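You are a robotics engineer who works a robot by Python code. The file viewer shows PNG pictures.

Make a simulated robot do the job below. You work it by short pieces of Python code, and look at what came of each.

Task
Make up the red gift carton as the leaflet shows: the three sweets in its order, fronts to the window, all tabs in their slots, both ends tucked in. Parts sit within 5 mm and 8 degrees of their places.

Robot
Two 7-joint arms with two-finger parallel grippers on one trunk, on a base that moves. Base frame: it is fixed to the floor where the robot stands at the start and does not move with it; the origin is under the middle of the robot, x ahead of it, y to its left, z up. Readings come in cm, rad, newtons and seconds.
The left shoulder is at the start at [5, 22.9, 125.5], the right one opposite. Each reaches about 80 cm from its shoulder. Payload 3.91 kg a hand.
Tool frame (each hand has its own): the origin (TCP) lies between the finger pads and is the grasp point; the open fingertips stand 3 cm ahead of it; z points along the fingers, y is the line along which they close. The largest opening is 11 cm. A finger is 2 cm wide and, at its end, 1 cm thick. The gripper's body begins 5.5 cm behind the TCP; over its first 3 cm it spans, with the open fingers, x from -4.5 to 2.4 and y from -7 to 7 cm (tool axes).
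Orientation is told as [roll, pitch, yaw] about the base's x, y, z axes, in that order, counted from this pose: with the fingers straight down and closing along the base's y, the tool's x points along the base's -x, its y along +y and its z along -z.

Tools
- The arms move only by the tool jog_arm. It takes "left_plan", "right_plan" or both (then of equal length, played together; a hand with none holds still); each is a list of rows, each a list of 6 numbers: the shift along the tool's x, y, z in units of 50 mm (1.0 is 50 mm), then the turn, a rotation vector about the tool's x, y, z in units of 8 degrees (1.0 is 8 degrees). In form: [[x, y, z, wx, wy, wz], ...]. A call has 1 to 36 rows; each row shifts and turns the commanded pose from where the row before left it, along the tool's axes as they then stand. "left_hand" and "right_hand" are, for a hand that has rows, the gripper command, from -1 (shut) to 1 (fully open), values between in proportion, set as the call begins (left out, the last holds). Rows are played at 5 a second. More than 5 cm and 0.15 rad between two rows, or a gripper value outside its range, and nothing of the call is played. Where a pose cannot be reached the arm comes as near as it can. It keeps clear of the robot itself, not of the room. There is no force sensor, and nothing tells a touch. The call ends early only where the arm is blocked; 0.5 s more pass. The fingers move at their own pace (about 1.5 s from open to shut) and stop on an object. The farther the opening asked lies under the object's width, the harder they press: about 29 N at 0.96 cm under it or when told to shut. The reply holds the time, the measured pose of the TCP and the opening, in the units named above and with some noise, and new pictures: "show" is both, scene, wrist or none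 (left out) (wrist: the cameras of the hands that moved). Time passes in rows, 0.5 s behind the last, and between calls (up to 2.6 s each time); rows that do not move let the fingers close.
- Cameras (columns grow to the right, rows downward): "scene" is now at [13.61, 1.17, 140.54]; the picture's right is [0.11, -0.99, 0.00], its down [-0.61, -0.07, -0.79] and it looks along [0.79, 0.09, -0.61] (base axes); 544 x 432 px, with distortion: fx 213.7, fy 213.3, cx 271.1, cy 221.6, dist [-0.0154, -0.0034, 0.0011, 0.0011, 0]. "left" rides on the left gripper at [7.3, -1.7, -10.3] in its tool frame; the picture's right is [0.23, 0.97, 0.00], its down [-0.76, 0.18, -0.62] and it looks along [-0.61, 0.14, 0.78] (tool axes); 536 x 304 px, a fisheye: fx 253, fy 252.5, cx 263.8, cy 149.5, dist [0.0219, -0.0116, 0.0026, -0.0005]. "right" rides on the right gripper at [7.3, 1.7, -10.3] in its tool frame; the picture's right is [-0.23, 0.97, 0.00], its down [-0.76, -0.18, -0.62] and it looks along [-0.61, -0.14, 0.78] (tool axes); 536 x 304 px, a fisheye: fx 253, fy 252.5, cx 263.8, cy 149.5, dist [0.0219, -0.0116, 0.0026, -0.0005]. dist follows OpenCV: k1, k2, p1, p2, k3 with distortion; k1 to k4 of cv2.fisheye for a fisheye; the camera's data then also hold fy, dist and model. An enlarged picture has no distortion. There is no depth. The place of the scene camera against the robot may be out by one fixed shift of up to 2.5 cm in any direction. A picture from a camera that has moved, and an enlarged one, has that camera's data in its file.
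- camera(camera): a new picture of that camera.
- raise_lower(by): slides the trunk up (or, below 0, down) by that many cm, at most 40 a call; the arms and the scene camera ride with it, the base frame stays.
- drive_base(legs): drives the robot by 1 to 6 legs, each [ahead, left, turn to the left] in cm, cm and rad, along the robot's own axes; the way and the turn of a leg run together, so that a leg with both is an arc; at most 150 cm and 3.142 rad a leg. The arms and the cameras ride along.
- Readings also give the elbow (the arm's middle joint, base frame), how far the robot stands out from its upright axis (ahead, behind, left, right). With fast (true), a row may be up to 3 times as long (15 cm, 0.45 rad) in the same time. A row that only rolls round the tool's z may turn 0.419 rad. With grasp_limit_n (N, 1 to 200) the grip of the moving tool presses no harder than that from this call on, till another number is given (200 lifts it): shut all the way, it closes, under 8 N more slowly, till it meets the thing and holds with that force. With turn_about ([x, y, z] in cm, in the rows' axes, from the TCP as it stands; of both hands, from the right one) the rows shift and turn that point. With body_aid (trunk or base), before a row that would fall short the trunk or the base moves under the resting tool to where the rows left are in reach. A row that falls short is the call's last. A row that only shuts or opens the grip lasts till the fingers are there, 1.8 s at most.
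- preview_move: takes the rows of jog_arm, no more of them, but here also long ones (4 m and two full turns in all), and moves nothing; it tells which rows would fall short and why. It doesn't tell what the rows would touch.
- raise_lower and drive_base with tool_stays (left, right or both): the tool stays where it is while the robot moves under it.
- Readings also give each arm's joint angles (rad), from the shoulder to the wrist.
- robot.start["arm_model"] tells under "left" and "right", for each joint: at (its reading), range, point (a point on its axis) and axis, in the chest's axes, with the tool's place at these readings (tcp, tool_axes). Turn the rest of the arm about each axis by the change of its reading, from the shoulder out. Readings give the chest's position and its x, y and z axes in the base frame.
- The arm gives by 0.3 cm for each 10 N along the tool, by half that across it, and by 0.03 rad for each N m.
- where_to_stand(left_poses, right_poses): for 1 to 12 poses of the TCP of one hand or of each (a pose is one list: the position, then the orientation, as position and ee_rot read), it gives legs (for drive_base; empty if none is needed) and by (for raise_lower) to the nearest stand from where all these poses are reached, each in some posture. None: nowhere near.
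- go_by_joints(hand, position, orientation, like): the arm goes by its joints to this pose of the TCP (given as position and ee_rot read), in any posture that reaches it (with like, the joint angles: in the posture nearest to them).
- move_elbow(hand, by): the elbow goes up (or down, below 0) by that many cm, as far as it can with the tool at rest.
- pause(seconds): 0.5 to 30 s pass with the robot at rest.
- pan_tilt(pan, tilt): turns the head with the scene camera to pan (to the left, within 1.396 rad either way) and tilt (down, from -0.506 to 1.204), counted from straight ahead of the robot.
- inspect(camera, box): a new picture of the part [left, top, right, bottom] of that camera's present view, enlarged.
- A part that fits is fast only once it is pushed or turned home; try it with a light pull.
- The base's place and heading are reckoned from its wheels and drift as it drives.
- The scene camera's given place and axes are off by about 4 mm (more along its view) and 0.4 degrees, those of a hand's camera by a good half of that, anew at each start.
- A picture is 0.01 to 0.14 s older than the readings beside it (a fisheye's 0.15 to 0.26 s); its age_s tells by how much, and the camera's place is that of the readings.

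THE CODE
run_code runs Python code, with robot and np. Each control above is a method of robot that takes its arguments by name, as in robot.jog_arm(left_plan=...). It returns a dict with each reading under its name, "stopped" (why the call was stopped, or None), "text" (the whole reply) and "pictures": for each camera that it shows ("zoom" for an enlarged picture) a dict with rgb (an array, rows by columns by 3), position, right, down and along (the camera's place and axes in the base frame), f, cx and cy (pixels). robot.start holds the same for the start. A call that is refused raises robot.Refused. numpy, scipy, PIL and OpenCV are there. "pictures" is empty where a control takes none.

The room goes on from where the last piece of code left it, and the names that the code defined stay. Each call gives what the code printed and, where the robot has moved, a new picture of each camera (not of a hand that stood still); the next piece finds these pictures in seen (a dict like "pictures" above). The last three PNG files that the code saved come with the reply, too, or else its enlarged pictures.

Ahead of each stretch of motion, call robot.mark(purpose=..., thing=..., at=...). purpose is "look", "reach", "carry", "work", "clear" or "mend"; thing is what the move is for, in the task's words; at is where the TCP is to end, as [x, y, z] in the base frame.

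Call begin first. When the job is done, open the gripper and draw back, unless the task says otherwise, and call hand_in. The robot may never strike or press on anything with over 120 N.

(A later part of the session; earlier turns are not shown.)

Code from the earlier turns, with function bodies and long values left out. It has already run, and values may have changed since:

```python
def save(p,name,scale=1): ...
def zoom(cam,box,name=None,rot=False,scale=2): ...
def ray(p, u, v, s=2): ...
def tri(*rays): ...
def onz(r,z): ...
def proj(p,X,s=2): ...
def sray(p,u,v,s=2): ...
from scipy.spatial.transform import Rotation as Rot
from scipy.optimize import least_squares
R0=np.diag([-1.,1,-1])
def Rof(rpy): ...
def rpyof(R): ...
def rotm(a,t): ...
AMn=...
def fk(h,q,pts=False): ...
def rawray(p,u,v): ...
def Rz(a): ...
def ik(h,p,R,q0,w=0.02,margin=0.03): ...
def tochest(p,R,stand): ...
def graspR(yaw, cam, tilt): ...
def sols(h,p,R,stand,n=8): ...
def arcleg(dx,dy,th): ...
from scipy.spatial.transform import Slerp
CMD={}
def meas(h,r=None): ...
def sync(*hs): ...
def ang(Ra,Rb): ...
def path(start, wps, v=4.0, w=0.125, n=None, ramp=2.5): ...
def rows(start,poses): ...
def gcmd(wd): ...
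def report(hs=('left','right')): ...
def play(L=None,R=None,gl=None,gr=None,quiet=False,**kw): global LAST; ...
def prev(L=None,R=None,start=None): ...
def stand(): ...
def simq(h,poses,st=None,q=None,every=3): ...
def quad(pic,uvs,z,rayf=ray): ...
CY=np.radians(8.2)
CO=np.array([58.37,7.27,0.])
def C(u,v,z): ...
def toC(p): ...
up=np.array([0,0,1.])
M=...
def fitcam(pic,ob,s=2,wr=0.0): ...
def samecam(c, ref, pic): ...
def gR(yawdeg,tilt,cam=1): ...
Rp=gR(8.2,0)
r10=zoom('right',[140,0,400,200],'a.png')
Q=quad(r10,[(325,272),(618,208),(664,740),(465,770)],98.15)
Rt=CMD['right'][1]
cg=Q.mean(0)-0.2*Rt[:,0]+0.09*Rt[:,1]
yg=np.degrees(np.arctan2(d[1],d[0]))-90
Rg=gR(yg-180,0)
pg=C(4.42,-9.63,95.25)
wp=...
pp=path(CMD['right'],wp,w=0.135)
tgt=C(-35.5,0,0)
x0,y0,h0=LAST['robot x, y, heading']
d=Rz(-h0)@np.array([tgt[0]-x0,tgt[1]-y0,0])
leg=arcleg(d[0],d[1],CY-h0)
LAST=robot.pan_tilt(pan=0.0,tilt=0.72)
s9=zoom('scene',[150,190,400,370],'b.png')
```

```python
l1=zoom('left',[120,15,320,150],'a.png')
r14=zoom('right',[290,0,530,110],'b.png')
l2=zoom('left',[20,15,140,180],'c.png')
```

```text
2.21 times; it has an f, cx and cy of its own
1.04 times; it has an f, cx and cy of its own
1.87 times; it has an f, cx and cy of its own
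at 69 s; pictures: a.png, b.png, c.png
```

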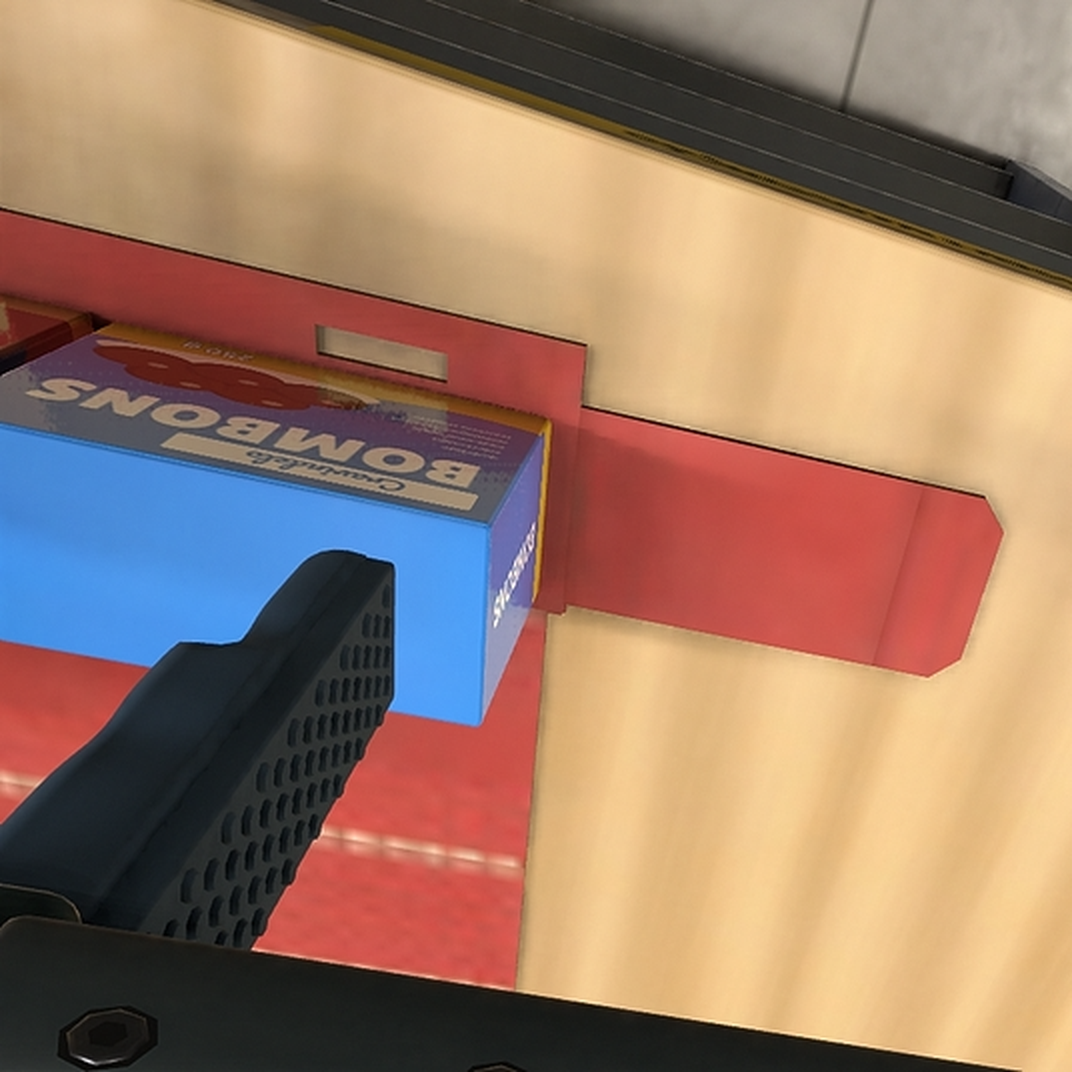

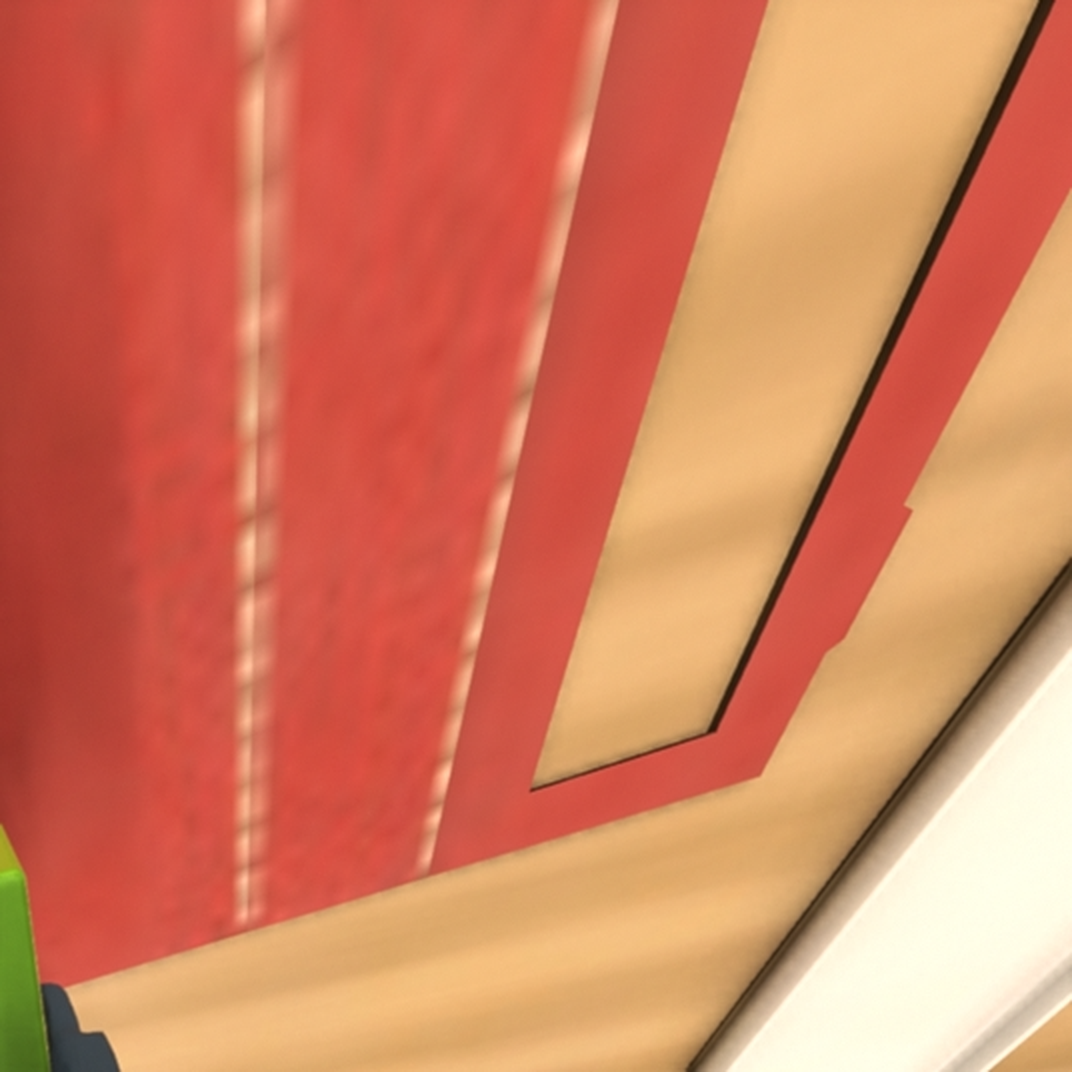

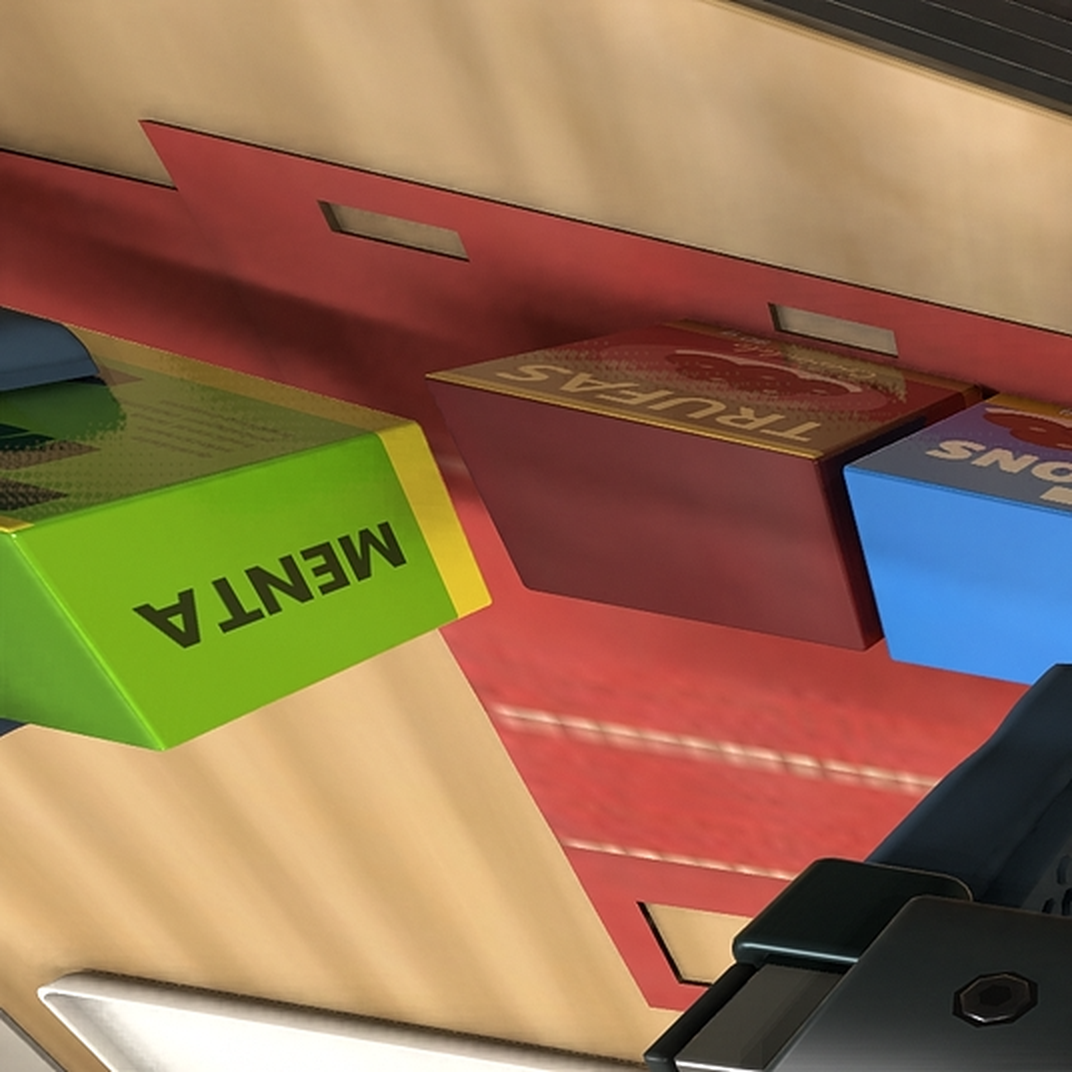

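```python
M.update({'sRnr':(0.92,-12.6),'sRnl':(0.92,-9.33),'sMnr':(0.92,-1.64),'sMnl':(0.92,1.64),'sLnr':(0.92,9.33),'sLnl':(0.92,12.6),'tipLn':(2.2,28.05),'tipLf':(6.25,28.05),'flapLf':(7.0,16.05),'c3R':(23.17,-15.58),'c2R':(17.0,-15.58)})
def fitpose(items,z=None):
    def Wp(x,a): return np.array([x[0],x[1],x[3] if z is None else z])+Rz(x[2])@np.array(a)
    def f(x): return np.r_[np.concatenate([proj(pic,Wp(x,[*M[k],0] if isinstance(k,str) else k))-np.array(uv) for pic,ob in items for k,uv in ob.items()]),1e-3*(x[3]-90.25)]
    so=least_squares(f,[CO[0],CO[1],CY,90.25]);x=so.x
    print('pose',x[:2],'yaw',np.degrees(x[2]).round(2),'z',x[3].round(2),'rms',np.sqrt(np.mean(so.fun**2)).round(2));return x
o1={'FL':(587,346),'flapLn':(581,407),'sLnl':(448,355),'sLfl':(447,382),'sLnr':(315,324),'sLfr':(317,355),'BL':(564,614),'chLn':(985,497),'tipLn':(1003,532),'tipLf':(960,659),'chLf':(927,678)}
o2={'FR':(139,121),'flapRn':(177,190),'sRnr':(317,200),'sRfr':(331,233),'sRfl':(470,261),'sRnl':(459,231),'sMnr':(767,302),'sMfl':(899,358),'winNR':(636,901),'winFR':(683,983),'farR':(649,1006)}
o14={'winNR':(529,792),'winFR':(717,732),'farR':(762,777),'c3R':(430,875),'c2R':(246,930)}
for z in (None,90.25):
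    xl=fitpose([(l1,o1),(l2,o2)],z);xr=fitpose([(r14,o14)],z)
CO_old,CY_old=CO.copy(),CY
CO=np.array([xl[0],xl[1],0]);CY=xl[2]
for pic,ob in [(l1,o1),(l2,o2),(r14,o14)]:
    for k,uv in ob.items(): print(k,M[k],toC(onz(ray(pic,*uv),90.25))[:2])
c9=fitcam(s9,{'FL':(241,531),'FR':(887,527),'farR':(753,122),'farL':(344,124),'winFR':(735,139),'winNR':(746,182),'winFL':(364,141),'winNL':(357,184),'sLfl':(316,501),'sLfr':(380,500),'sMfl':(531,500),'sMfr':(596,499),'sRfl':(747,498),'sRfr':(811,498),'flapRn':(880,501),'flapLn':(246,504),'chLn':(25,505),'chLf':(67,411)})
pl,Rl=meas('left')
for uv in [(393,563),(395,697)]:
    o,d=ray(l1,*uv);ot=Rl.T@(o-pl);dt=Rl.T@d;print('left fingertip',ot+dt*(3-ot[2])/dt[2])
print(toC(LAST['right_position']))
```

```text
pose [58.61  7.06] yaw 7.88 z 89.99 rms 1.49
pose [58.71  7.34] yaw 7.25 z 90.35 rms 2.09
pose [58.56  7.16] yaw 8.0 z 90.25 rms 3.54
pose [58.77  7.24] yaw 7.39 z 90.25 rms 2.16
FL (0, 16.05) [-0.03 16.  ]
flapLn (1.48, 16.05) [ 1.45 15.99]
sLnl (0.92, 12.6) [ 0.92 12.58]
sLfl (1.63, 12.6) [ 1.58 12.57]
sLnr (0.92, 9.33) [0.9  9.32]
sLfr (1.63, 9.33) [1.63 9.34]
BL (7.35, 16.05) [ 7.28 16.05]
chLn (1.48, 27.2) [ 1.44 27.  ]
tipLn (2.2, 28.05) [ 2.25 27.8 ]
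tipLf (6.25, 28.05) [ 6.19 27.79]
chLf (7.0, 27.2) [ 7.01 27.  ]
FR (0, -16.05) [ -0.03 -15.9 ]
flapRn (1.48, -16.05) [  1.42 -15.93]
sRnr (0.92, -12.6) [  0.89 -12.46]
sRfr (1.63, -12.6) [  1.63 -12.53]
sRfl (1.63, -9.33) [ 1.56 -9.19]
sRnl (0.92, -9.33) [ 0.86 -9.14]
sMnr (0.92, -1.64) [ 0.88 -1.57]
sMfl (1.63, 1.64) [1.58 1.72]
winNR (25.97, -13.72) [ 25.64 -13.66]
winFR (30.85, -13.72) [ 30.52 -13.47]
farR (32.92, -15.58) [ 32.49 -15.55]
winNR (25.97, -13.72) [ 25.91 -13.92]
winFR (30.85, -13.72) [ 30.99 -13.98]
farR (32.92, -15.58) [ 33.03 -15.95]
c3R (23.17, -15.58) [ 23.34 -15.77]
c2R (17.0, -15.58) [ 16.99 -15.68]
fit [ 0.02  2.03 -0.09] [-0.07 -0.08  0.53] rms 0.75
left fingertip [ 1.06 -5.38  3.  ]
left fingertip [-0.79 -5.34  3.  ]
[  5.55 -12.33 101.21]
at 69 s; pictures: none, as the robot has not moved
```

```python
CO=np.array([58.72,7.08,0]);CY=np.radians(7.5);CYd=7.5
Rp=gR(CYd,0)
print([onz(ray(c9,*uv),5.97) for uv in [(701,393),(935,409)]],toC(LAST['right_position']))
pp=path(CMD['right'],[(C(4.6,-10.8,98.8),Rp),(C(4.35,-10.15,96.7),Rp)],v=1.5)
prev(R=pp)
robot.mark(purpose='carry',thing='green sweet',at=list(C(4.35,-9.7,95.2)))
play(R=pp)
s10=zoom('scene',[265,235,365,315],'b.png')
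```

```text
[array([ 3.78, -6.56,  5.97]), array([  2.8 , -17.57,   5.97])] [  5.51 -12.18 101.21]
every row is in reach
rows 6 t 70.4 chest [22.89, 2.29, 119.11]
right p [64.4  -2.46 96.6 ] err [ 0.04 -0.04 -0.1 ] rot err deg [-0.3   0.08  0.11] grip 4.87 q [ 1.3   0.58 -1.37  1.92 -1.77  1.7  -0.27] elbow [58.52, -31.57, 112.14]
5.40 times; it has an f, cx and cy of its own
at 70 s; pictures: scene, right, b.png
```

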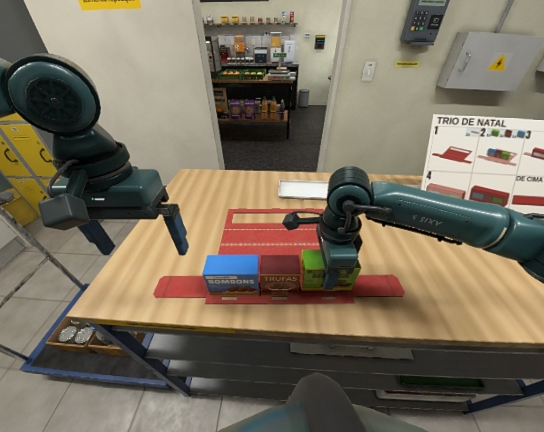

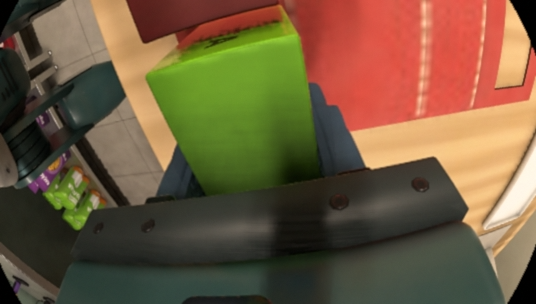

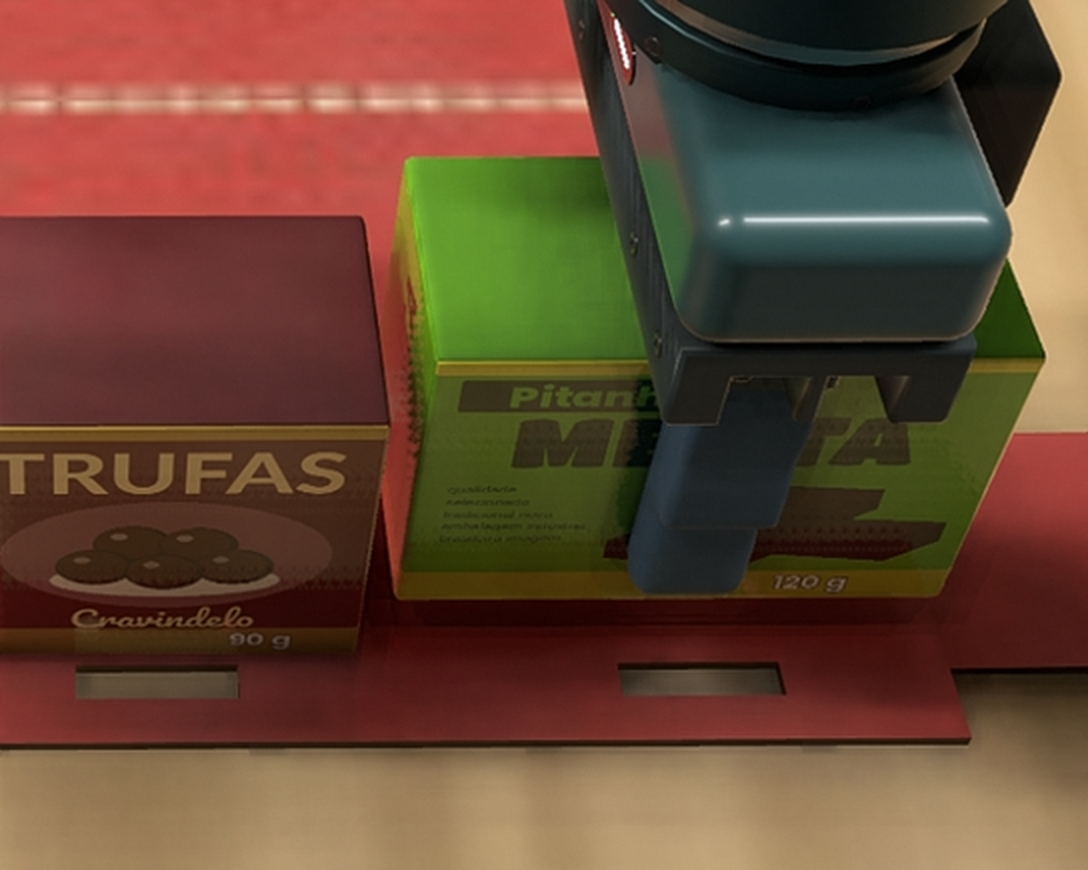

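```python
c10=samecam(c9,s9,s10)
for n,uv in [('sRfl',(618,663)),('sRfr',(780,662)),('sMfr',(240,665)),('FR',(971,739)),('redfootR',(359,654))]: print(n,onz(ray(c10,*uv),0))
for z in (1.2,1.4): print([onz(ray(c10,*uv),z) for uv in [(399,601),(944,597)]],[onz(ray(c10,*uv),z+7.85) for uv in [(437,361),(1047,357),(407,156)]])
print('red top',[onz(ray(c10,*uv),7.85) for uv in [(390,425),(363,216)]])
r15=zoom('right',[140,0,400,200],'a.png')
```

```text
sRfl [ 1.59 -9.34  0.  ]
sRfr [  1.59 -12.63   0.  ]
sMfr [ 1.59 -1.68  0.  ]
FR [ -0.08 -16.01   0.  ]
redfootR [ 1.82 -4.11  0.  ]
[array([ 2.29, -4.87,  1.2 ]), array([  2.32, -15.87,   1.2 ])] [array([ 2.36, -4.81,  9.05]), array([  2.39, -15.77,   9.05]), array([ 7.22, -4.83,  9.05])]
[array([ 2.17, -4.83,  1.4 ]), array([  2.2 , -15.78,   1.4 ])] [array([ 2.22, -4.77,  9.25]), array([  2.24, -15.67,   9.25]), array([ 7.04, -4.79,  9.25])]
red top [array([ 1.85, -4.02,  7.85]), array([ 6.72, -4.03,  7.85])]
1.64 times; it has an f, cx and cy of its own
at 70 s; pictures: a.png
```

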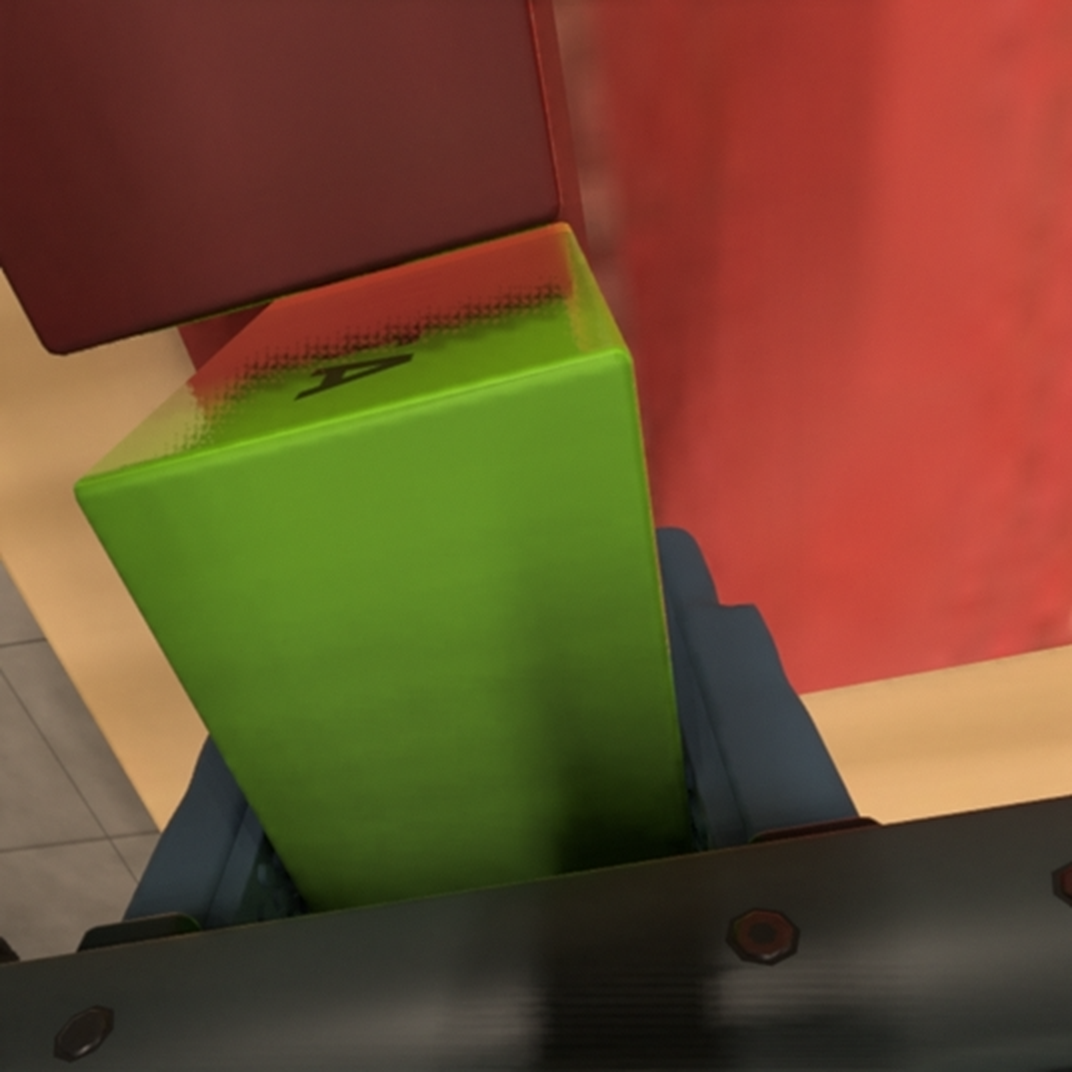

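```python
print([toC(onz(ray(r15,*uv),98.15)) for uv in [(53,356),(560,218)]],[toC(onz(ray(r15,*uv),99.45)) for uv in [(75,487),(630,347)]],toC(onz(ray(r15,803,694),90.25)),toC(onz(ray(r15,178,325),90.25)))
pg=C(4.1,-9.7,95.15)
robot.mark(purpose='carry',thing='green sweet',at=list(pg))
play(R=[(C(4.25,-10.0,96.5),Rp),(C(4.12,-9.75,96.1),Rp),(C(4.1,-9.7,95.7),Rp),(C(4.1,-9.7,95.35),Rp),(pg,Rp)])
s10=zoom('scene',[265,235,365,315],'b.png')
```

```text
[array([ 1.35, -3.83, 98.15]), array([ 6.25, -3.84, 98.15])] [array([ 1.65, -4.69, 99.45]), array([ 6.6 , -4.67, 99.45])] [ 10.36 -15.52  90.25] [-0.48 -4.79 90.25]
rows 5 t 71.7 chest [22.87, 2.27, 119.12]
right p [64.07 -2.01 95.27] err [ 0.02 -0.01  0.12] rot err deg [-0.17 -0.02 -0.01] grip 4.87 q [ 1.28  0.57 -1.39  1.92 -1.8   1.68 -0.26] elbow [58.28, -31.51, 111.54]
5.40 times; it has an f, cx and cy of its own
at 72 s; pictures: scene, right, b.png
```

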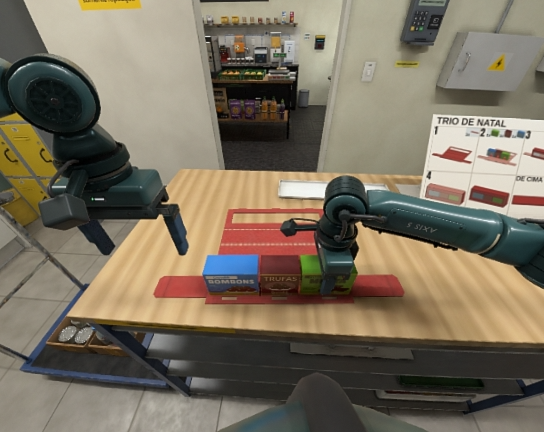

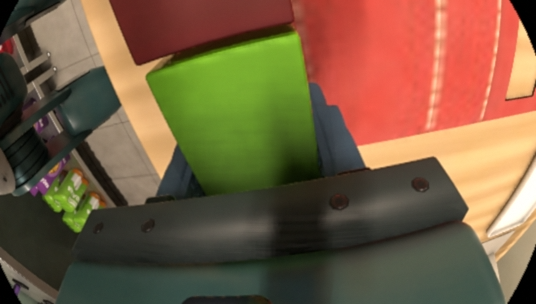

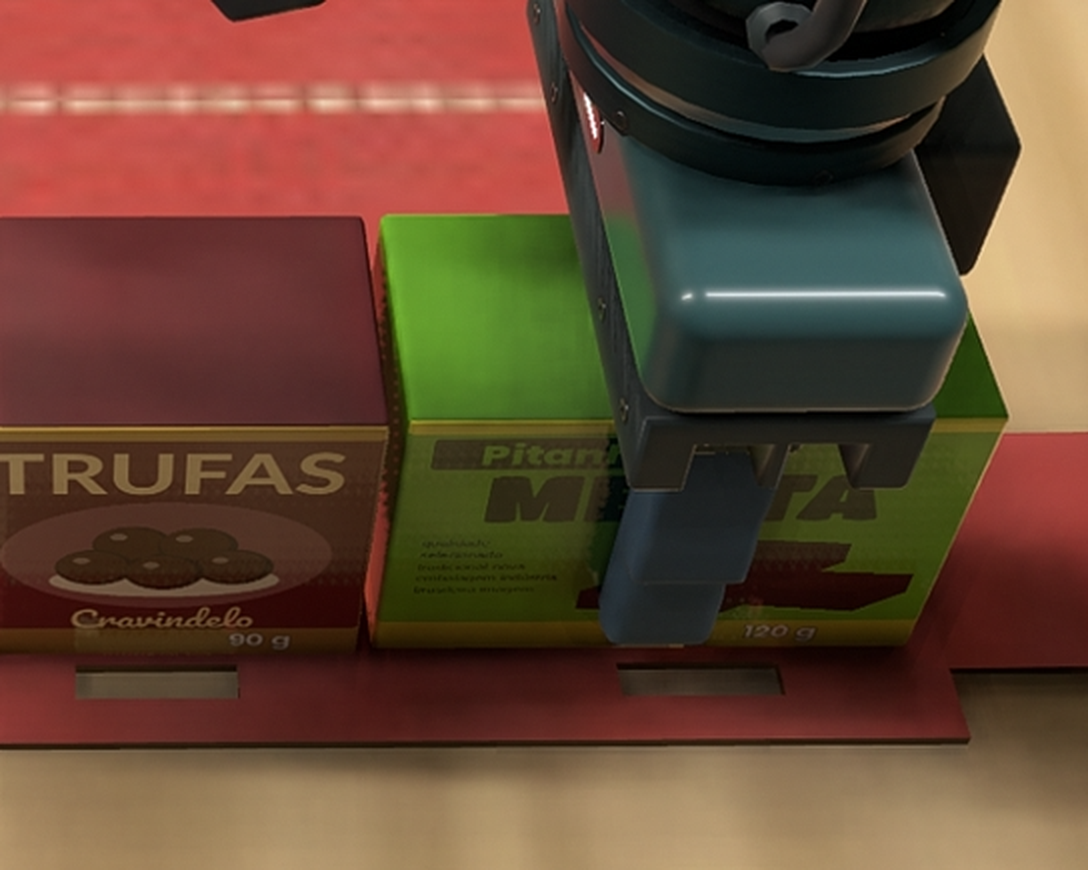

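```python
c10=samecam(c9,s9,s10);print([onz(ray(c10,*uv),0) for uv in [(378,648),(908,646)]])
CO=np.array([58.47,6.91,0])
for n,uv in [('edge',(905,504)),('tab',(913,509)),('tab',(846,638)),('edge',(826,654)),('farR',(762,777)),('winFR',(717,732)),('winNR',(529,792)),('H3',(430,875)),('H3',(618,0)),('H2',(246,900)),('H2',(265,5)),('winFtop',(1053,0))]: print(n,toC(onz(ray(r14,*uv),90.3)))
top=onz(ray(r14,1053,0),90.3);o,d=ray(r14,1037,0);t=(toC(top)[0]-toC(o)[0])/((Rz(-CY)@d)[0]);print('thickness',90.3-(o+t*d)[2])
def RC(beta=0,yaw=0,lean=0):
    # hand pointing down, closing along v; beta tilts the fingers toward +u
    return Rz(CY+np.radians(yaw))@Rot.from_euler('x',lean,degrees=True).as_matrix()@Rot.from_euler('y',-beta,degrees=True).as_matrix()@R0
def tip(p,R): return (np.array(p)-3*R[:,2],R)
Rn=RC(0);UP=27.9;VP=-14.65
p0=CMD['right'][0]
wp=[(p0+up*7,Rp,3),(C(11,-11.5,103),RC(0,-65)),(C(23,-14,100),RC(0,-12)),(C(UP,VP,96.0),Rn,2.5)]
pp=path(CMD['right'],wp);print(len(pp));simq('right',pp+[(C(UP,VP,93),Rn)],every=4);prev(R=pp+[(C(UP,VP,93),Rn)])
```

```text
[array([ 1.93, -4.53,  0.  ]), array([  1.91, -15.35,   0.  ])]
edge [33.16 -9.13 90.3 ]
tab [33.43 -9.31 90.3 ]
tab [ 33.5  -11.94  90.3 ]
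edge [ 33.19 -12.19  90.3 ]
farR [ 33.23 -15.4   90.3 ]
winFR [ 31.17 -13.45  90.3 ]
winNR [ 26.11 -13.44  90.3 ]
H3 [ 23.56 -15.3   90.3 ]
H3 [23.42  0.67 90.3 ]
H2 [ 17.2  -14.08  90.3 ]
H2 [17.21  2.73 90.3 ]
winFtop [31.06 -1.93 90.3 ]
thickness 0.26104828301440364
18
0 [64.05 -2.   95.98] [ 1.29  0.57 -1.38  1.93 -1.78  1.69 -0.25] 0.0 [ 58.59 -31.4  111.88]
4 [ 66.1   -2.35 102.72] [ 1.41  0.55 -1.3   1.86 -1.65  1.79 -0.48] 0.0 [ 59.43 -30.96 115.31]
8 [ 74.38  -3.42 102.73] [ 1.46  0.5  -1.32  1.53 -1.68  1.76 -1.26] 0.0 [ 60.12 -29.35 116.37]
12 [ 80.85  -3.93 100.87] [ 1.47  0.4  -1.37  1.2  -1.72  1.69 -1.99] 0.0 [ 60.97 -26.25 116.62]
16 [87.64 -3.97 96.38] [ 1.46  0.16 -1.41  0.63 -1.75  1.56 -2.67] 0.0 [ 61.57 -18.96 115.97]
18 [88.04 -3.97 93.  ] [ 1.41  0.11 -1.42  0.53 -1.76  1.5  -2.74] 0.0 [ 61.32 -17.51 114.53]
every row is in reach
at 72 s; pictures: scene
```

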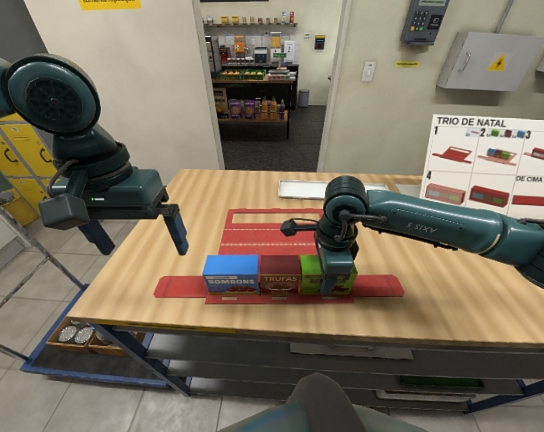

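```python
H1=np.array([7.35,90.2]);LB,LT,LF=9.75,6.3,9.65
def dirv(a): return np.array([np.cos(np.radians(a)),np.sin(np.radians(a))])
def chain(a1,a2,a3):
    # absolute angles of back, top, front
    h2=H1+LB*dirv(a1);h3=h2+LT*dirv(a2);return h2,h3,h3+LF*dirv(a3)
def pinchpose(a1,a2,a3,yaw,s=UP-23.4,off=2.8,v=VP):
    h2,h3,e=chain(a1,a2,a3);q=h3+s*dirv(a3)+off*dirv(a3+90)
    R=Rz(CY)@Rot.from_euler('y',-a3,degrees=True).as_matrix()@Rz(np.radians(yaw))@R0
    return C(q[0],v,q[1]),R
for yaw in (0,-180):
    if yaw==0: q=np.array([1.41,0.11,-1.42,0.53,-1.76,1.5,-2.74])
    else: q=np.array([1.41,0.11,-1.42,0.53,-1.76,1.5,0.4])
    print('yaw',yaw);simq('right',[pinchpose(t*0.75,t*0.9,t,yaw) for t in np.linspace(0,100,21)],q=q,every=4)
def Rside(a,h='left',lift=0):
    # hand points inward along v; tool x along the panel direction a; lift: wrist raised by so many degrees
    s=1 if h=='left' else -1
    z=np.array([0,-s,0.]);d=dirv(a);x=np.array([d[0],0,d[1]]);y=np.cross(z,x)
    return Rz(CY)@np.c_[x,y,z]
def toppose(a1,a2,v=16.3,s=3.6):
    h2,h3,e=chain(a1,a2,a2);q=h2+s*dirv(a2);return C(q[0],v,q[1]),Rside(a2)
pl=path(CMD['left'],[(C(5,25,108),Slerp([0,1],Rot.from_matrix([CMD['left'][1],Rside(85)]))(0.6).as_matrix()),toppose(72,85,22)])
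print(len(pl));q=simq('left',pl+[toppose(72,85)],every=3)
simq('left',[toppose(72+18*t,85+95*t) for t in np.linspace(0,1,13)],q=q,every=3)
```

```text
yaw 0
0 [88.04 -3.97 93.  ] [ 1.41  0.11 -1.42  0.53 -1.76  1.5  -2.74] 0.0 [ 61.31 -17.5  114.51]
4 [86.19 -4.22 98.84] [ 1.44  0.46 -1.43  1.28 -1.96  1.38 -2.32] 0.0 [ 60.43 -28.07 115.59]
8 [ 82.73  -4.67 103.82] [ 1.45  0.65 -1.43  1.75 -2.28  1.33 -2.  ] 0.0 [ 58.36 -33.63 116.19]
12 [ 78.    -5.29 107.49] [ 1.41  0.77 -1.46  2.11 -2.7   1.39 -1.75] 0.0 [ 56.32 -36.99 115.47]
16 [ 72.47  -6.02 109.55] [ 2.28  0.34 -2.54  2.36 -2.83  1.47 -0.67] 1.01 [ 55.24 -26.1  137.09]
17 [ 71.03  -6.21 109.8 ] [ 2.26  0.27 -2.54  2.4  -2.83  1.62 -0.6 ] 1.67 [ 55.78 -23.98 136.95]
18 [ 69.57  -6.41 109.93] [ 2.22  0.2  -2.54  2.43 -2.83  1.78 -0.54] 2.21 [ 56.47 -21.79 136.33]
19 [ 68.11  -6.6  109.95] [ 2.17  0.14 -2.54  2.45 -2.83  1.94 -0.48] 2.68 [ 57.24 -19.69 135.24]
20 [ 66.66  -6.79 109.86] [ 2.18  0.12 -2.54  2.48 -2.83  1.98 -0.46] 3.5 [ 57.05 -19.14 135.53]
yaw -180
0 [88.04 -3.97 93.  ] [ 1.41  0.11 -1.42  0.53 -1.76  1.5   0.4 ] 0.0 [ 61.31 -17.5  114.51]
4 [86.19 -4.22 98.84] [ 1.44  0.46 -1.43  1.28 -1.96  1.38  0.83] 0.0 [ 60.43 -28.07 115.59]
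8 [ 82.73  -4.67 103.82] [ 1.45  0.65 -1.43  1.75 -2.28  1.33  1.14] 0.0 [ 58.36 -33.63 116.19]
12 [ 78.    -5.29 107.49] [ 1.41  0.77 -1.46  2.11 -2.7   1.39  1.4 ] 0.0 [ 56.33 -36.98 115.47]
16 [ 72.47  -6.02 109.55] [ 2.28  0.34 -2.54  2.36 -2.83  1.47  2.47] 1.01 [ 55.24 -26.09 137.08]
17 [ 71.03  -6.21 109.8 ] [ 2.26  0.27 -2.54  2.4  -2.83  1.62  2.54] 1.67 [ 55.78 -23.98 136.95]
18 [ 69.57  -6.41 109.93] [ 2.22  0.2  -2.54  2.43 -2.83  1.78  2.6 ] 2.21 [ 56.47 -21.78 136.33]
19 [ 68.11  -6.6  109.95] [ 2.17  0.14 -2.54  2.45 -2.83  1.94  2.66] 2.68 [ 57.24 -19.68 135.24]
20 [ 66.66  -6.79 109.86] [ 2.18  0.12 -2.54  2.48 -2.83  1.98  2.68] 3.5 [ 57.05 -19.13 135.52]
20
0 [ 55.35  28.5  110.89] [-0.55  2.3   0.75  2.15  2.14 -1.3   0.97] 0.0 [ 34.64  49.2  136.88]
3 [ 56.15  30.24 110.58] [-0.62  2.21  0.72  1.99  2.32 -1.36  0.93] 0.0 [ 34.52  51.08 134.14]
6 [ 57.48  31.58 109.79] [-0.74  2.15  0.71  1.82  2.52 -1.4   0.92] 0.0 [ 35.08  52.31 131.39]
9 [ 59.11  32.25 108.71] [-0.89  2.12  0.71  1.67  2.75 -1.42  0.94] 0.0 [ 35.99  53.01 128.79]
12 [ 60.99  32.27 107.41] [-1.12  2.01  0.91  1.62  2.83 -1.38  1.11] 1.46 [ 35.16  54.5  124.34]
13 [ 61.75  32.1  106.82] [-1.12  1.97  0.91  1.66  2.83 -1.31  1.18] 3.14 [ 34.09  54.93 123.86]
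14 [ 62.58  31.84 106.14] [-1.12  1.93  0.9   1.7   2.83 -1.23  1.27] 4.76 [ 33.06  55.31 123.38]
15 [ 63.47  31.5  105.4 ] [-1.12  1.89  0.9   1.75  2.83 -1.14  1.35] 6.33 [ 32.09  55.62 122.93]
16 [ 64.4   31.07 104.59] [-1.12  1.86  0.89  1.79  2.83 -1.04  1.45] 7.82 [ 31.21  55.86 122.51]
17 [ 65.38  30.57 103.75] [-1.12  1.84  0.88  1.84  2.83 -0.93  1.55] 9.24 [ 30.47  56.04 122.15]
18 [ 65.98  30.23 103.23] [-1.12  1.82  0.88  1.87  2.83 -0.86  1.61] 10.04 [ 30.12  56.12 121.98]
19 [ 66.18  30.12 103.06] [-1.12  1.82  0.87  1.88  2.83 -0.83  1.63] 10.3 [ 30.02  56.14 121.93]
20 [ 66.93  24.46 103.06] [-1.12  1.93  0.88  1.97  2.83 -0.65  1.71] 10.77 [ 33.09  55.3  123.36]
0 [ 66.93  24.46 103.06] [-1.12  1.93  0.88  1.97  2.83 -0.65  1.71] 10.77 [ 33.09  55.3  123.36]
1 [ 66.19  24.37 103.14] [-1.12  1.91  0.88  1.99  2.83 -0.65  1.56] 10.51 [ 32.56  55.47 123.12]
2 [ 65.46  24.27 103.15] [-1.12  1.89  0.88  2.01  2.83 -0.65  1.41] 10.27 [ 32.04  55.63 122.87]
3 [ 64.74  24.18 103.09] [-1.12  1.87  0.87  2.03  2.83 -0.66  1.26] 10.06 [ 31.52  55.78 122.62]
4 [ 64.04  24.08 102.95] [-1.12  1.86  0.86  2.05  2.83 -0.66  1.11] 9.87 [ 31.02  55.91 122.37]
5 [ 63.37  24.   102.75] [-1.12  1.84  0.85  2.06  2.83 -0.66  0.96] 9.7 [ 30.53  56.03 122.13]
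6 [ 62.73  23.91 102.48] [-1.12  1.82  0.84  2.08  2.83 -0.66  0.81] 9.56 [ 30.07  56.13 121.9 ]
7 [ 62.14  23.83 102.16] [-1.12  1.81  0.83  2.09  2.83 -0.66  0.65] 9.46 [ 29.65  56.22 121.68]
8 [ 61.6   23.76 101.79] [-1.12  1.79  0.81  2.1   2.83 -0.66  0.5 ] 9.38 [ 29.27  56.29 121.48]
9 [ 61.12  23.7  101.37] [-1.12  1.78  0.8   2.12  2.83 -0.66  0.35] 9.34 [ 28.93  56.35 121.3 ]
10 [ 60.7   23.64 100.92] [-1.12  1.77  0.78  2.12  2.83 -0.66  0.19] 9.32 [ 28.64  56.4  121.14]
11 [ 60.35  23.6  100.44] [-1.12  1.76  0.77  2.13  2.83 -0.65  0.04] 9.34 [ 28.41  56.43 121.  ]
12 [60.06 23.56 99.95] [-1.12  1.76  0.75  2.14  2.83 -0.65 -0.12] 9.39 [ 28.23  56.46 120.9 ]
at 72 s; pictures: none, as the robot has not moved
```

```python
for yaw in (0,180):
    print('yaw',yaw)
    pn=pinchpose(0,0,0,yaw,v=14.65)
    pl=path(CMD['left'],[(C(14,19,105),RC(0,yaw*0.5*-1)),(pn[0]+up*3,pn[1])])
    q=simq('left',pl+[pn],every=8)
    simq('left',[pinchpose(t*0.75,t*0.9,t,yaw,v=14.65) for t in np.linspace(0,110,12)],q=q,every=2)
def toppose(a1,a2,v=-16.3,s=3.6):
    h2,h3,e=chain(a1,a2,a2);q=h2+s*dirv(a2);return C(q[0],v,q[1]),Rside(a2,'right')
print('right')
Ra=toppose(72,85)[1]
pr_=path(CMD['right'],[(p0+up*7,Rp,3),(C(7,-18,104),Slerp([0,1],Rot.from_matrix([Rp,Ra]))(0.5).as_matrix()),toppose(72,85,-22)])
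print(len(pr_));q=simq('right',pr_+[toppose(72,85)],every=3)
simq('right',[toppose(72+18*t,85+95*t) for t in np.linspace(0,1,13)],q=q,every=3)
```

```text
yaw 0
0 [ 56.04  28.34 110.66] [-0.56  2.32  0.75  2.14  2.13 -1.28  0.96] 0.0 [ 35.26  48.75 137.13]
5 [ 72.15  27.35 103.83] [-1.12  2.54  1.03  1.55  1.95 -1.29  0.8 ] 0.9 [ 47.06  44.75 129.67]
6 [ 75.43  26.9  101.97] [-1.12  2.54  0.97  1.53  1.96 -1.16  0.76] 3.39 [ 47.07  44.8  129.57]
7 [78.64 26.33 99.96] [-1.12  2.54  0.91  1.52  1.97 -1.03  0.73] 6.04 [ 47.07  44.86 129.47]
8 [81.77 25.66 97.81] [-1.12  2.54  0.86  1.52  1.97 -0.91  0.71] 8.85 [ 47.06  44.91 129.38]
9 [83.61 25.23 96.46] [-1.12  2.54  0.83  1.52  1.97 -0.84  0.71] 10.61 [ 47.06  44.94 129.33]
10 [84.22 25.08 96.  ] [-1.12  2.54  0.82  1.52  1.97 -0.82  0.7 ] 11.21 [ 47.05  44.96 129.31]
11 [84.22 25.08 93.  ] [-1.12  2.54  0.76  1.55  1.97 -0.74  0.71] 12.25 [ 47.04  45.03 129.21]
0 [84.22 25.08 93.  ] [-1.12  2.54  0.76  1.55  1.97 -0.74  0.71] 12.25 [ 47.04  45.03 129.21]
1 [83.51 24.98 96.  ] [-1.12  2.54  0.81  1.58  1.81 -0.74  0.83] 9.24 [ 47.05  44.96 129.3 ]
2 [82.37 24.83 98.84] [-1.12  2.54  0.87  1.62  1.61 -0.75  0.98] 6.29 [ 47.06  44.9  129.4 ]
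3 [ 80.82  24.63 101.47] [-1.12  2.54  0.92  1.69  1.38 -0.8   1.18] 3.56 [ 47.07  44.85 129.49]
4 [ 78.9   24.38 103.82] [-1.12  2.54  0.97  1.8   1.11 -0.89  1.42] 1.25 [ 47.07  44.81 129.56]
6 [ 74.18  23.75 107.49] [-1.12  2.47  0.98  2.13  0.57 -1.16  1.84] 0.0 [ 45.84  46.36 129.1 ]
8 [ 68.65  23.03 109.55] [-1.12  2.51  0.84  2.38  0.11 -1.53  2.14] 0.0 [ 46.54  45.62 129.13]
9 [ 65.75  22.64 109.93] [-1.12  2.54  0.72  2.47 -0.1  -1.71  2.23] 1.01 [ 47.03  45.07 129.15]
10 [ 62.84  22.26 109.86] [-1.12  2.54  0.57  2.48 -0.36 -1.8   2.28] 3.39 [ 46.96  45.26 128.93]
11 [ 59.99  21.89 109.36] [-1.12  2.54  0.4   2.48 -0.65 -1.89  2.3 ] 5.87 [ 46.84  45.49 128.71]
yaw 180
0 [ 55.53  28.34 110.82] [-0.55  2.31  0.76  2.15  2.13 -1.29  0.95] 0.0 [ 34.88  48.98 137.05]
8 [ 64.22  28.   107.61] [-0.87  2.43  0.9   1.85  2.04 -1.29 -0.06] 0.0 [ 42.03  46.9  134.  ]
15 [ 72.15  27.35 103.82] [-1.12  2.54  1.03  1.55  1.95 -1.29 -1.02] 0.9 [ 47.06  44.75 129.67]
16 [ 73.27  27.21 103.2 ] [-1.12  2.54  1.01  1.54  1.95 -1.25 -1.15] 1.73 [ 47.07  44.77 129.63]
17 [ 74.4   27.05 102.56] [-1.12  2.54  0.99  1.54  1.96 -1.2  -1.29] 2.59 [ 47.07  44.79 129.6 ]
18 [ 75.52  26.87 101.89] [-1.12  2.54  0.97  1.53  1.96 -1.16 -1.43] 3.47 [ 47.07  44.81 129.56]
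19 [ 76.64  26.68 101.2 ] [-1.12  2.54  0.95  1.53  1.96 -1.11 -1.56] 4.37 [ 47.07  44.82 129.53]
20 [ 77.76  26.47 100.49] [-1.12  2.54  0.93  1.52  1.96 -1.07 -1.69] 5.31 [ 47.07  44.84 129.49]
21 [78.88 26.25 99.76] [-1.12  2.54  0.91  1.52  1.97 -1.02 -1.82] 6.26 [ 47.07  44.86 129.46]
22 [79.99 26.03 99.01] [-1.12  2.54  0.89  1.52  1.97 -0.98 -1.95] 7.24 [ 47.06  44.88 129.43]
23 [81.11 25.79 98.24] [-1.12  2.54  0.87  1.52  1.97 -0.93 -2.08] 8.25 [ 47.06  44.9  129.39]
24 [82.22 25.54 97.46] [-1.12  2.54  0.85  1.52  1.97 -0.89 -2.21] 9.28 [ 47.06  44.92 129.36]
25 [83.33 25.28 96.65] [-1.12  2.54  0.83  1.52  1.97 -0.85 -2.34] 10.34 [ 47.06  44.94 129.34]
26 [84.   25.13 96.16] [-1.12  2.54  0.82  1.52  1.97 -0.83 -2.41] 10.98 [ 47.05  44.95 129.32]
27 [84.22 25.08 96.  ] [-1.12  2.54  0.82  1.52  1.97 -0.82 -2.44] 11.2 [ 47.05  44.96 129.31]
28 [84.22 25.08 93.  ] [-1.12  2.54  0.76  1.55  1.97 -0.74 -2.43] 12.25 [ 47.04  45.03 129.21]
0 [84.22 25.08 93.  ] [-1.12  2.54  0.76  1.55  1.97 -0.74 -2.43] 12.25 [ 47.04  45.03 129.21]
1 [83.51 24.98 96.  ] [-1.12  2.54  0.81  1.58  1.81 -0.74 -2.31] 9.24 [ 47.05  44.96 129.3 ]
2 [82.37 24.83 98.84] [-1.12  2.54  0.87  1.62  1.61 -0.75 -2.16] 6.29 [ 47.06  44.9  129.39]
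3 [ 80.82  24.63 101.47] [-1.12  2.54  0.92  1.69  1.38 -0.8  -1.96] 3.55 [ 47.07  44.85 129.49]
4 [ 78.9   24.38 103.82] [-1.12  2.54  0.97  1.8   1.11 -0.89 -1.72] 1.24 [ 47.07  44.81 129.56]
6 [ 74.18  23.75 107.49] [-1.12  2.47  0.98  2.13  0.57 -1.16 -1.3 ] 0.0 [ 45.84  46.36 129.1 ]
8 [ 68.65  23.03 109.55] [-1.12  2.51  0.84  2.38  0.11 -1.53 -1.  ] 0.0 [ 46.55  45.6  129.14]
9 [ 65.75  22.64 109.93] [-1.12  2.54  0.72  2.47 -0.1  -1.71 -0.92] 1.02 [ 47.03  45.07 129.15]
10 [ 62.84  22.26 109.86] [-1.12  2.54  0.57  2.48 -0.36 -1.8  -0.87] 3.39 [ 46.96  45.26 128.93]
11 [ 59.99  21.89 109.36] [-1.12  2.54  0.4   2.48 -0.65 -1.89 -0.84] 5.88 [ 46.84  45.49 128.71]
right
17
0 [64.05 -2.   95.93] [ 1.29  0.57 -1.38  1.93 -1.78  1.69 -0.25] 0.0 [ 58.58 -31.41 111.86]
3 [ 64.1   -2.13 102.46] [ 1.37  0.59 -1.27  1.95 -1.63  1.75 -0.24] 0.0 [ 58.84 -32.09 114.46]
6 [ 65.75  -6.18 103.68] [ 1.21  0.88 -1.07  1.98 -1.46  1.48 -0.51] 0.0 [ 53.52 -39.82 112.51]
9 [ 67.99 -10.3  104.  ] [ 0.98  1.06 -0.9   1.86 -1.14  1.27 -0.89] 0.0 [ 48.36 -44.03 110.95]
12 [ 69.97 -12.38 103.78] [ 0.76  1.05 -0.76  1.67 -0.78  1.22 -1.24] 0.0 [ 46.23 -44.37 108.11]
15 [ 71.78 -13.47 103.13] [ 0.61  0.94 -0.65  1.47 -0.54  1.3  -1.47] 0.0 [ 45.98 -42.43 104.27]
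17 [ 71.18  -7.86 103.06] [ 0.62  0.86 -0.69  1.55 -0.58  1.17 -1.43] 0.0 [ 47.   -40.58 102.74]
0 [ 71.18  -7.86 103.06] [ 0.62  0.86 -0.69  1.55 -0.58  1.17 -1.43] 0.0 [ 47.   -40.58 102.74]
3 [ 68.99  -8.15 103.09] [ 0.51  0.87 -0.58  1.65 -0.63  1.16 -1.81] 0.0 [ 45.01 -41.19 101.69]
6 [ 66.99  -8.41 102.48] [ 0.39  0.86 -0.47  1.72 -0.69  1.16 -2.19] 0.0 [ 42.99 -41.32 100.36]
9 [ 65.38  -8.62 101.37] [ 0.28  0.82 -0.36  1.76 -0.76  1.19 -2.59] 0.0 [ 41.08 -40.88  98.77]
12 [64.32 -8.76 99.95] [ 0.18  0.74 -0.25  1.77 -0.86  1.26 -2.97] 0.0 [ 39.34 -39.35  96.55]
at 72 s; pictures: none, as the robot has not moved
```

```python
def toppose(a1,a2,v=16.3,s=3.6):
    h2,h3,e=chain(a1,a2,a2);q=h2+s*dirv(a2);return C(q[0],v,q[1]),Rside(a2,'left')
def swivelsols(h,p,R,st=None,n=40):
    st=st or stand();out=[]
    for q,el in sols(h,p,R,st,n):
        m=AMn[h]['rg'];out.append((min((q-m[:,0]).min(),(m[:,1]-q).min()),q,el))
    out.sort(key=lambda a:-a[0]);return out
for nm,ps in [('pre',toppose(52,56,22)),('end',toppose(90,180))]:
    print(nm)
    for mg,q,el in swivelsols('left',*ps)[:14]: print(round(mg,2),q,el)
```

```text
pre
0.69 [ 1.26  0.94 -1.69  1.19  0.07  1.32 -1.4 ] [ 40.83  51.58 112.82]
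0.69 [ 1.11  0.94 -1.43  1.19 -0.08  1.32 -1.31] [ 39.94  51.46 110.54]
0.69 [ 1.08  0.93 -1.37  1.19 -0.12  1.32 -1.28] [ 39.75  51.37 109.98]
0.68 [ 1.34  0.93 -1.83  1.19  0.16  1.32 -1.45] [ 41.39  51.5  114.06]
0.68 [ 1.    0.92 -1.24  1.19 -0.2   1.33 -1.23] [ 39.37  51.12 108.76]
0.62 [ 0.77  0.83 -0.79  1.19 -0.51  1.39 -1.06] [ 38.46  49.29 104.2 ]
0.61 [ 0.75  0.81 -0.75  1.19 -0.54  1.4  -1.04] [ 38.42  49.03 103.75]
0.57 [ 0.69  0.76 -0.6   1.19 -0.64  1.44 -0.98] [ 38.35  47.99 102.22]
0.49 [ 0.62  0.66 -0.39  1.19  2.32 -1.51  2.24] [38.51 45.95 99.92]
0.46 [ 0.6   0.62 -0.31  1.19  2.26 -1.55  2.27] [38.68 45.01 99.09]
0.44 [ 0.59  0.6  -0.27  1.19 -0.92  1.57 -0.85] [38.79 44.46 98.65]
0.39 [ 0.58  0.55 -0.18  1.19 -1.    1.61 -0.82] [39.09 43.31 97.83]
0.38 [ 0.57  0.53 -0.15  1.19 -1.03  1.63 -0.81] [39.22 42.85 97.55]
0.31 [ 0.72  0.79 -0.68  1.19  2.55 -1.42  2.13] [ 38.37  48.54 102.98]
end
0.62 [ 0.15  0.7  -0.19  1.79  2.25 -1.28  0.2 ] [28.02 45.92 95.8 ]
0.55 [ 0.17  0.77 -0.26  1.79  2.31 -1.23  0.15] [28.06 47.29 97.08]
0.49 [ 1.46  1.14 -2.08  1.79  0.25  0.98  2.43] [ 35.75  54.64 116.6 ]
0.41 [ 0.14  0.35  0.11  1.79  1.94 -1.6   0.38] [29.47 37.21 90.65]
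0.31 [ 0.94  1.18 -1.41  1.79 -0.07  0.96  2.69] [ 32.6   54.69 111.28]
0.29 [ 1.61  1.1  -2.28  1.79  0.36  1.01  2.34] [ 37.07  54.23 118.47]
0.27 [ 0.15  0.25  0.2   1.79 -1.28  1.7  -2.73] [30.4  34.46 89.84]
0.25 [ 0.17  0.19  0.25  1.79 -1.33  1.76 -2.71] [31.1  32.72 89.5 ]
0.21 [ 0.13  0.43  0.06  1.79 -1.14  1.53 -2.79] [28.93 39.14 91.43]
0.21 [ 0.13  0.43  0.05  1.79 -1.14  1.52 -2.8 ] [28.89 39.29 91.5 ]
0.2 [ 0.13  0.44  0.05  1.79 -1.14  1.52 -2.8 ] [28.86 39.45 91.58]
0.18 [ 0.13  0.5  -0.    1.79 -1.08  1.46 -2.83] [28.53 40.99 92.36]
0.14 [ 1.72  1.05 -2.43  1.79 -2.68 -1.04 -0.88] [ 38.28  53.67 120.05]
0.13 [ 1.67  1.07 -2.36  1.79 -2.73 -1.02 -0.85] [ 37.71  53.95 119.32]
at 72 s; pictures: none, as the robot has not moved
```

```python
def toppose(a1,a2,out=0.0,s=3.3,g=0,cam=1,vt=13.5):
    # left hand on the top panel; fingertip centre at v=vt; g: slant in the panel's plane (wrist toward the front crease); out: drawn back along the fingers
    h2,h3,e=chain(a1,a2,a2);q=h2+s*dirv(a2);R=Rside(a2,'left')
    d=R[:,0];z=R[:,2]*np.cos(np.radians(g))-d*np.sin(np.radians(g));y=R[:,1]*cam;R=np.c_[np.cross(y,z),y,z]
    return C(q[0],vt,q[1])-z*(3+out),R
for g in (0,20,35):
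  for cam in (1,-1):
    for q0 in ([0.8,0.85,-0.85,1.2,-0.5,1.4,-1.1],):
        q0=np.array(q0);q0[6]+=np.pi*(cam<0)
        print('g',g,'cam',cam)
        simq('left',[toppose(52,56,6,g=g,cam=cam)]+[toppose(52+38*t,56+124*t,g=g,cam=cam) for t in np.linspace(0,1,13)],q=q0,every=13)
```

```text
g 0 cam 1
0 [ 70.6   31.2  100.62] [ 0.78  0.85 -0.84  1.18 -0.47  1.39 -1.09] 0.0 [ 38.33  49.7  104.74]
13 [60.33 23.8  99.95] [ 0.17  0.74 -0.23  1.77 -0.86  1.26 -2.97] 0.0 [28.26 46.72 96.56]
g 0 cam -1
0 [ 70.6   31.2  100.62] [ 0.78  0.85 -0.84  1.18 -0.47  1.39  2.06] 0.0 [ 38.34  49.7  104.75]
13 [60.33 23.8  99.95] [ 0.19  0.8  -0.3   1.77 -0.79  1.21  0.12] 0.0 [28.33 47.99 97.84]
g 20 cam 1
0 [ 72.38  30.89 103.17] [ 1.08  0.76 -0.98  1.03 -0.7   1.61 -0.95] 0.0 [ 43.58  48.35 108.99]
13 [59.34 23.48 99.95] [-0.12  0.82 -0.13  2.05 -0.9   0.8  -2.97] 0.0 [21.55 47.89 97.74]
g 20 cam -1
0 [ 72.38  30.89 103.17] [ 1.08  0.76 -0.98  1.03 -0.7   1.61  2.2 ] 0.0 [ 43.59  48.34 109.  ]
13 [59.34 23.48 99.95] [-0.11  0.88 -0.18  2.05 -0.82  0.75  0.11] 0.0 [21.82 49.14 99.08]
g 35 cam 1
0 [ 73.68  29.96 104.9 ] [ 1.28  0.65 -1.1   0.89 -0.86  1.77 -0.91] 0.01 [ 47.63  45.82 112.5 ]
13 [58.7  23.03 99.95] [-0.3   0.85 -0.11  2.23 -1.01  0.42 -2.93] 0.01 [17.92 48.09 98.87]
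g 35 cam -1
0 [ 73.68  29.96 104.9 ] [ 1.28  0.64 -1.1   0.89 -0.86  1.77  2.23] 0.01 [ 47.65  45.8  112.5 ]
13 [58.7  23.03 99.95] [-0.3   0.85 -0.11  2.23 -1.02  0.42  0.21] 0.01 [17.91 48.08 98.87]
at 72 s; pictures: none, as the robot has not moved
```

```python
robot.mark(purpose='clear',thing='green sweet',at=list(p0+up*7))
play(R=[CMD['right']],gr=7.0,quiet=True)
robot.mark(purpose='reach',thing='window panel of the carton',at=list(C(UP,VP,93)))
play(R=pp)
r16=zoom('right',[140,0,400,200],'a.png')
s11=zoom('scene',[195,225,365,315],'b.png')
```

```text
rows 18 t 76.4 chest [22.83, 2.26, 118.6]
right p [88.15 -3.92 96.  ] err [0.11 0.05 0.  ] rot err deg [-0.21  0.26  0.06] grip 6.99 q [ 1.47  0.12 -1.44  0.54 -1.72  1.55 -2.73] elbow [61.59, -17.56, 116.11]
1.64 times; it has an f, cx and cy of its own
3.19 times; it has an f, cx and cy of its own
at 76 s; pictures: scene, right, a.png, b.png
```

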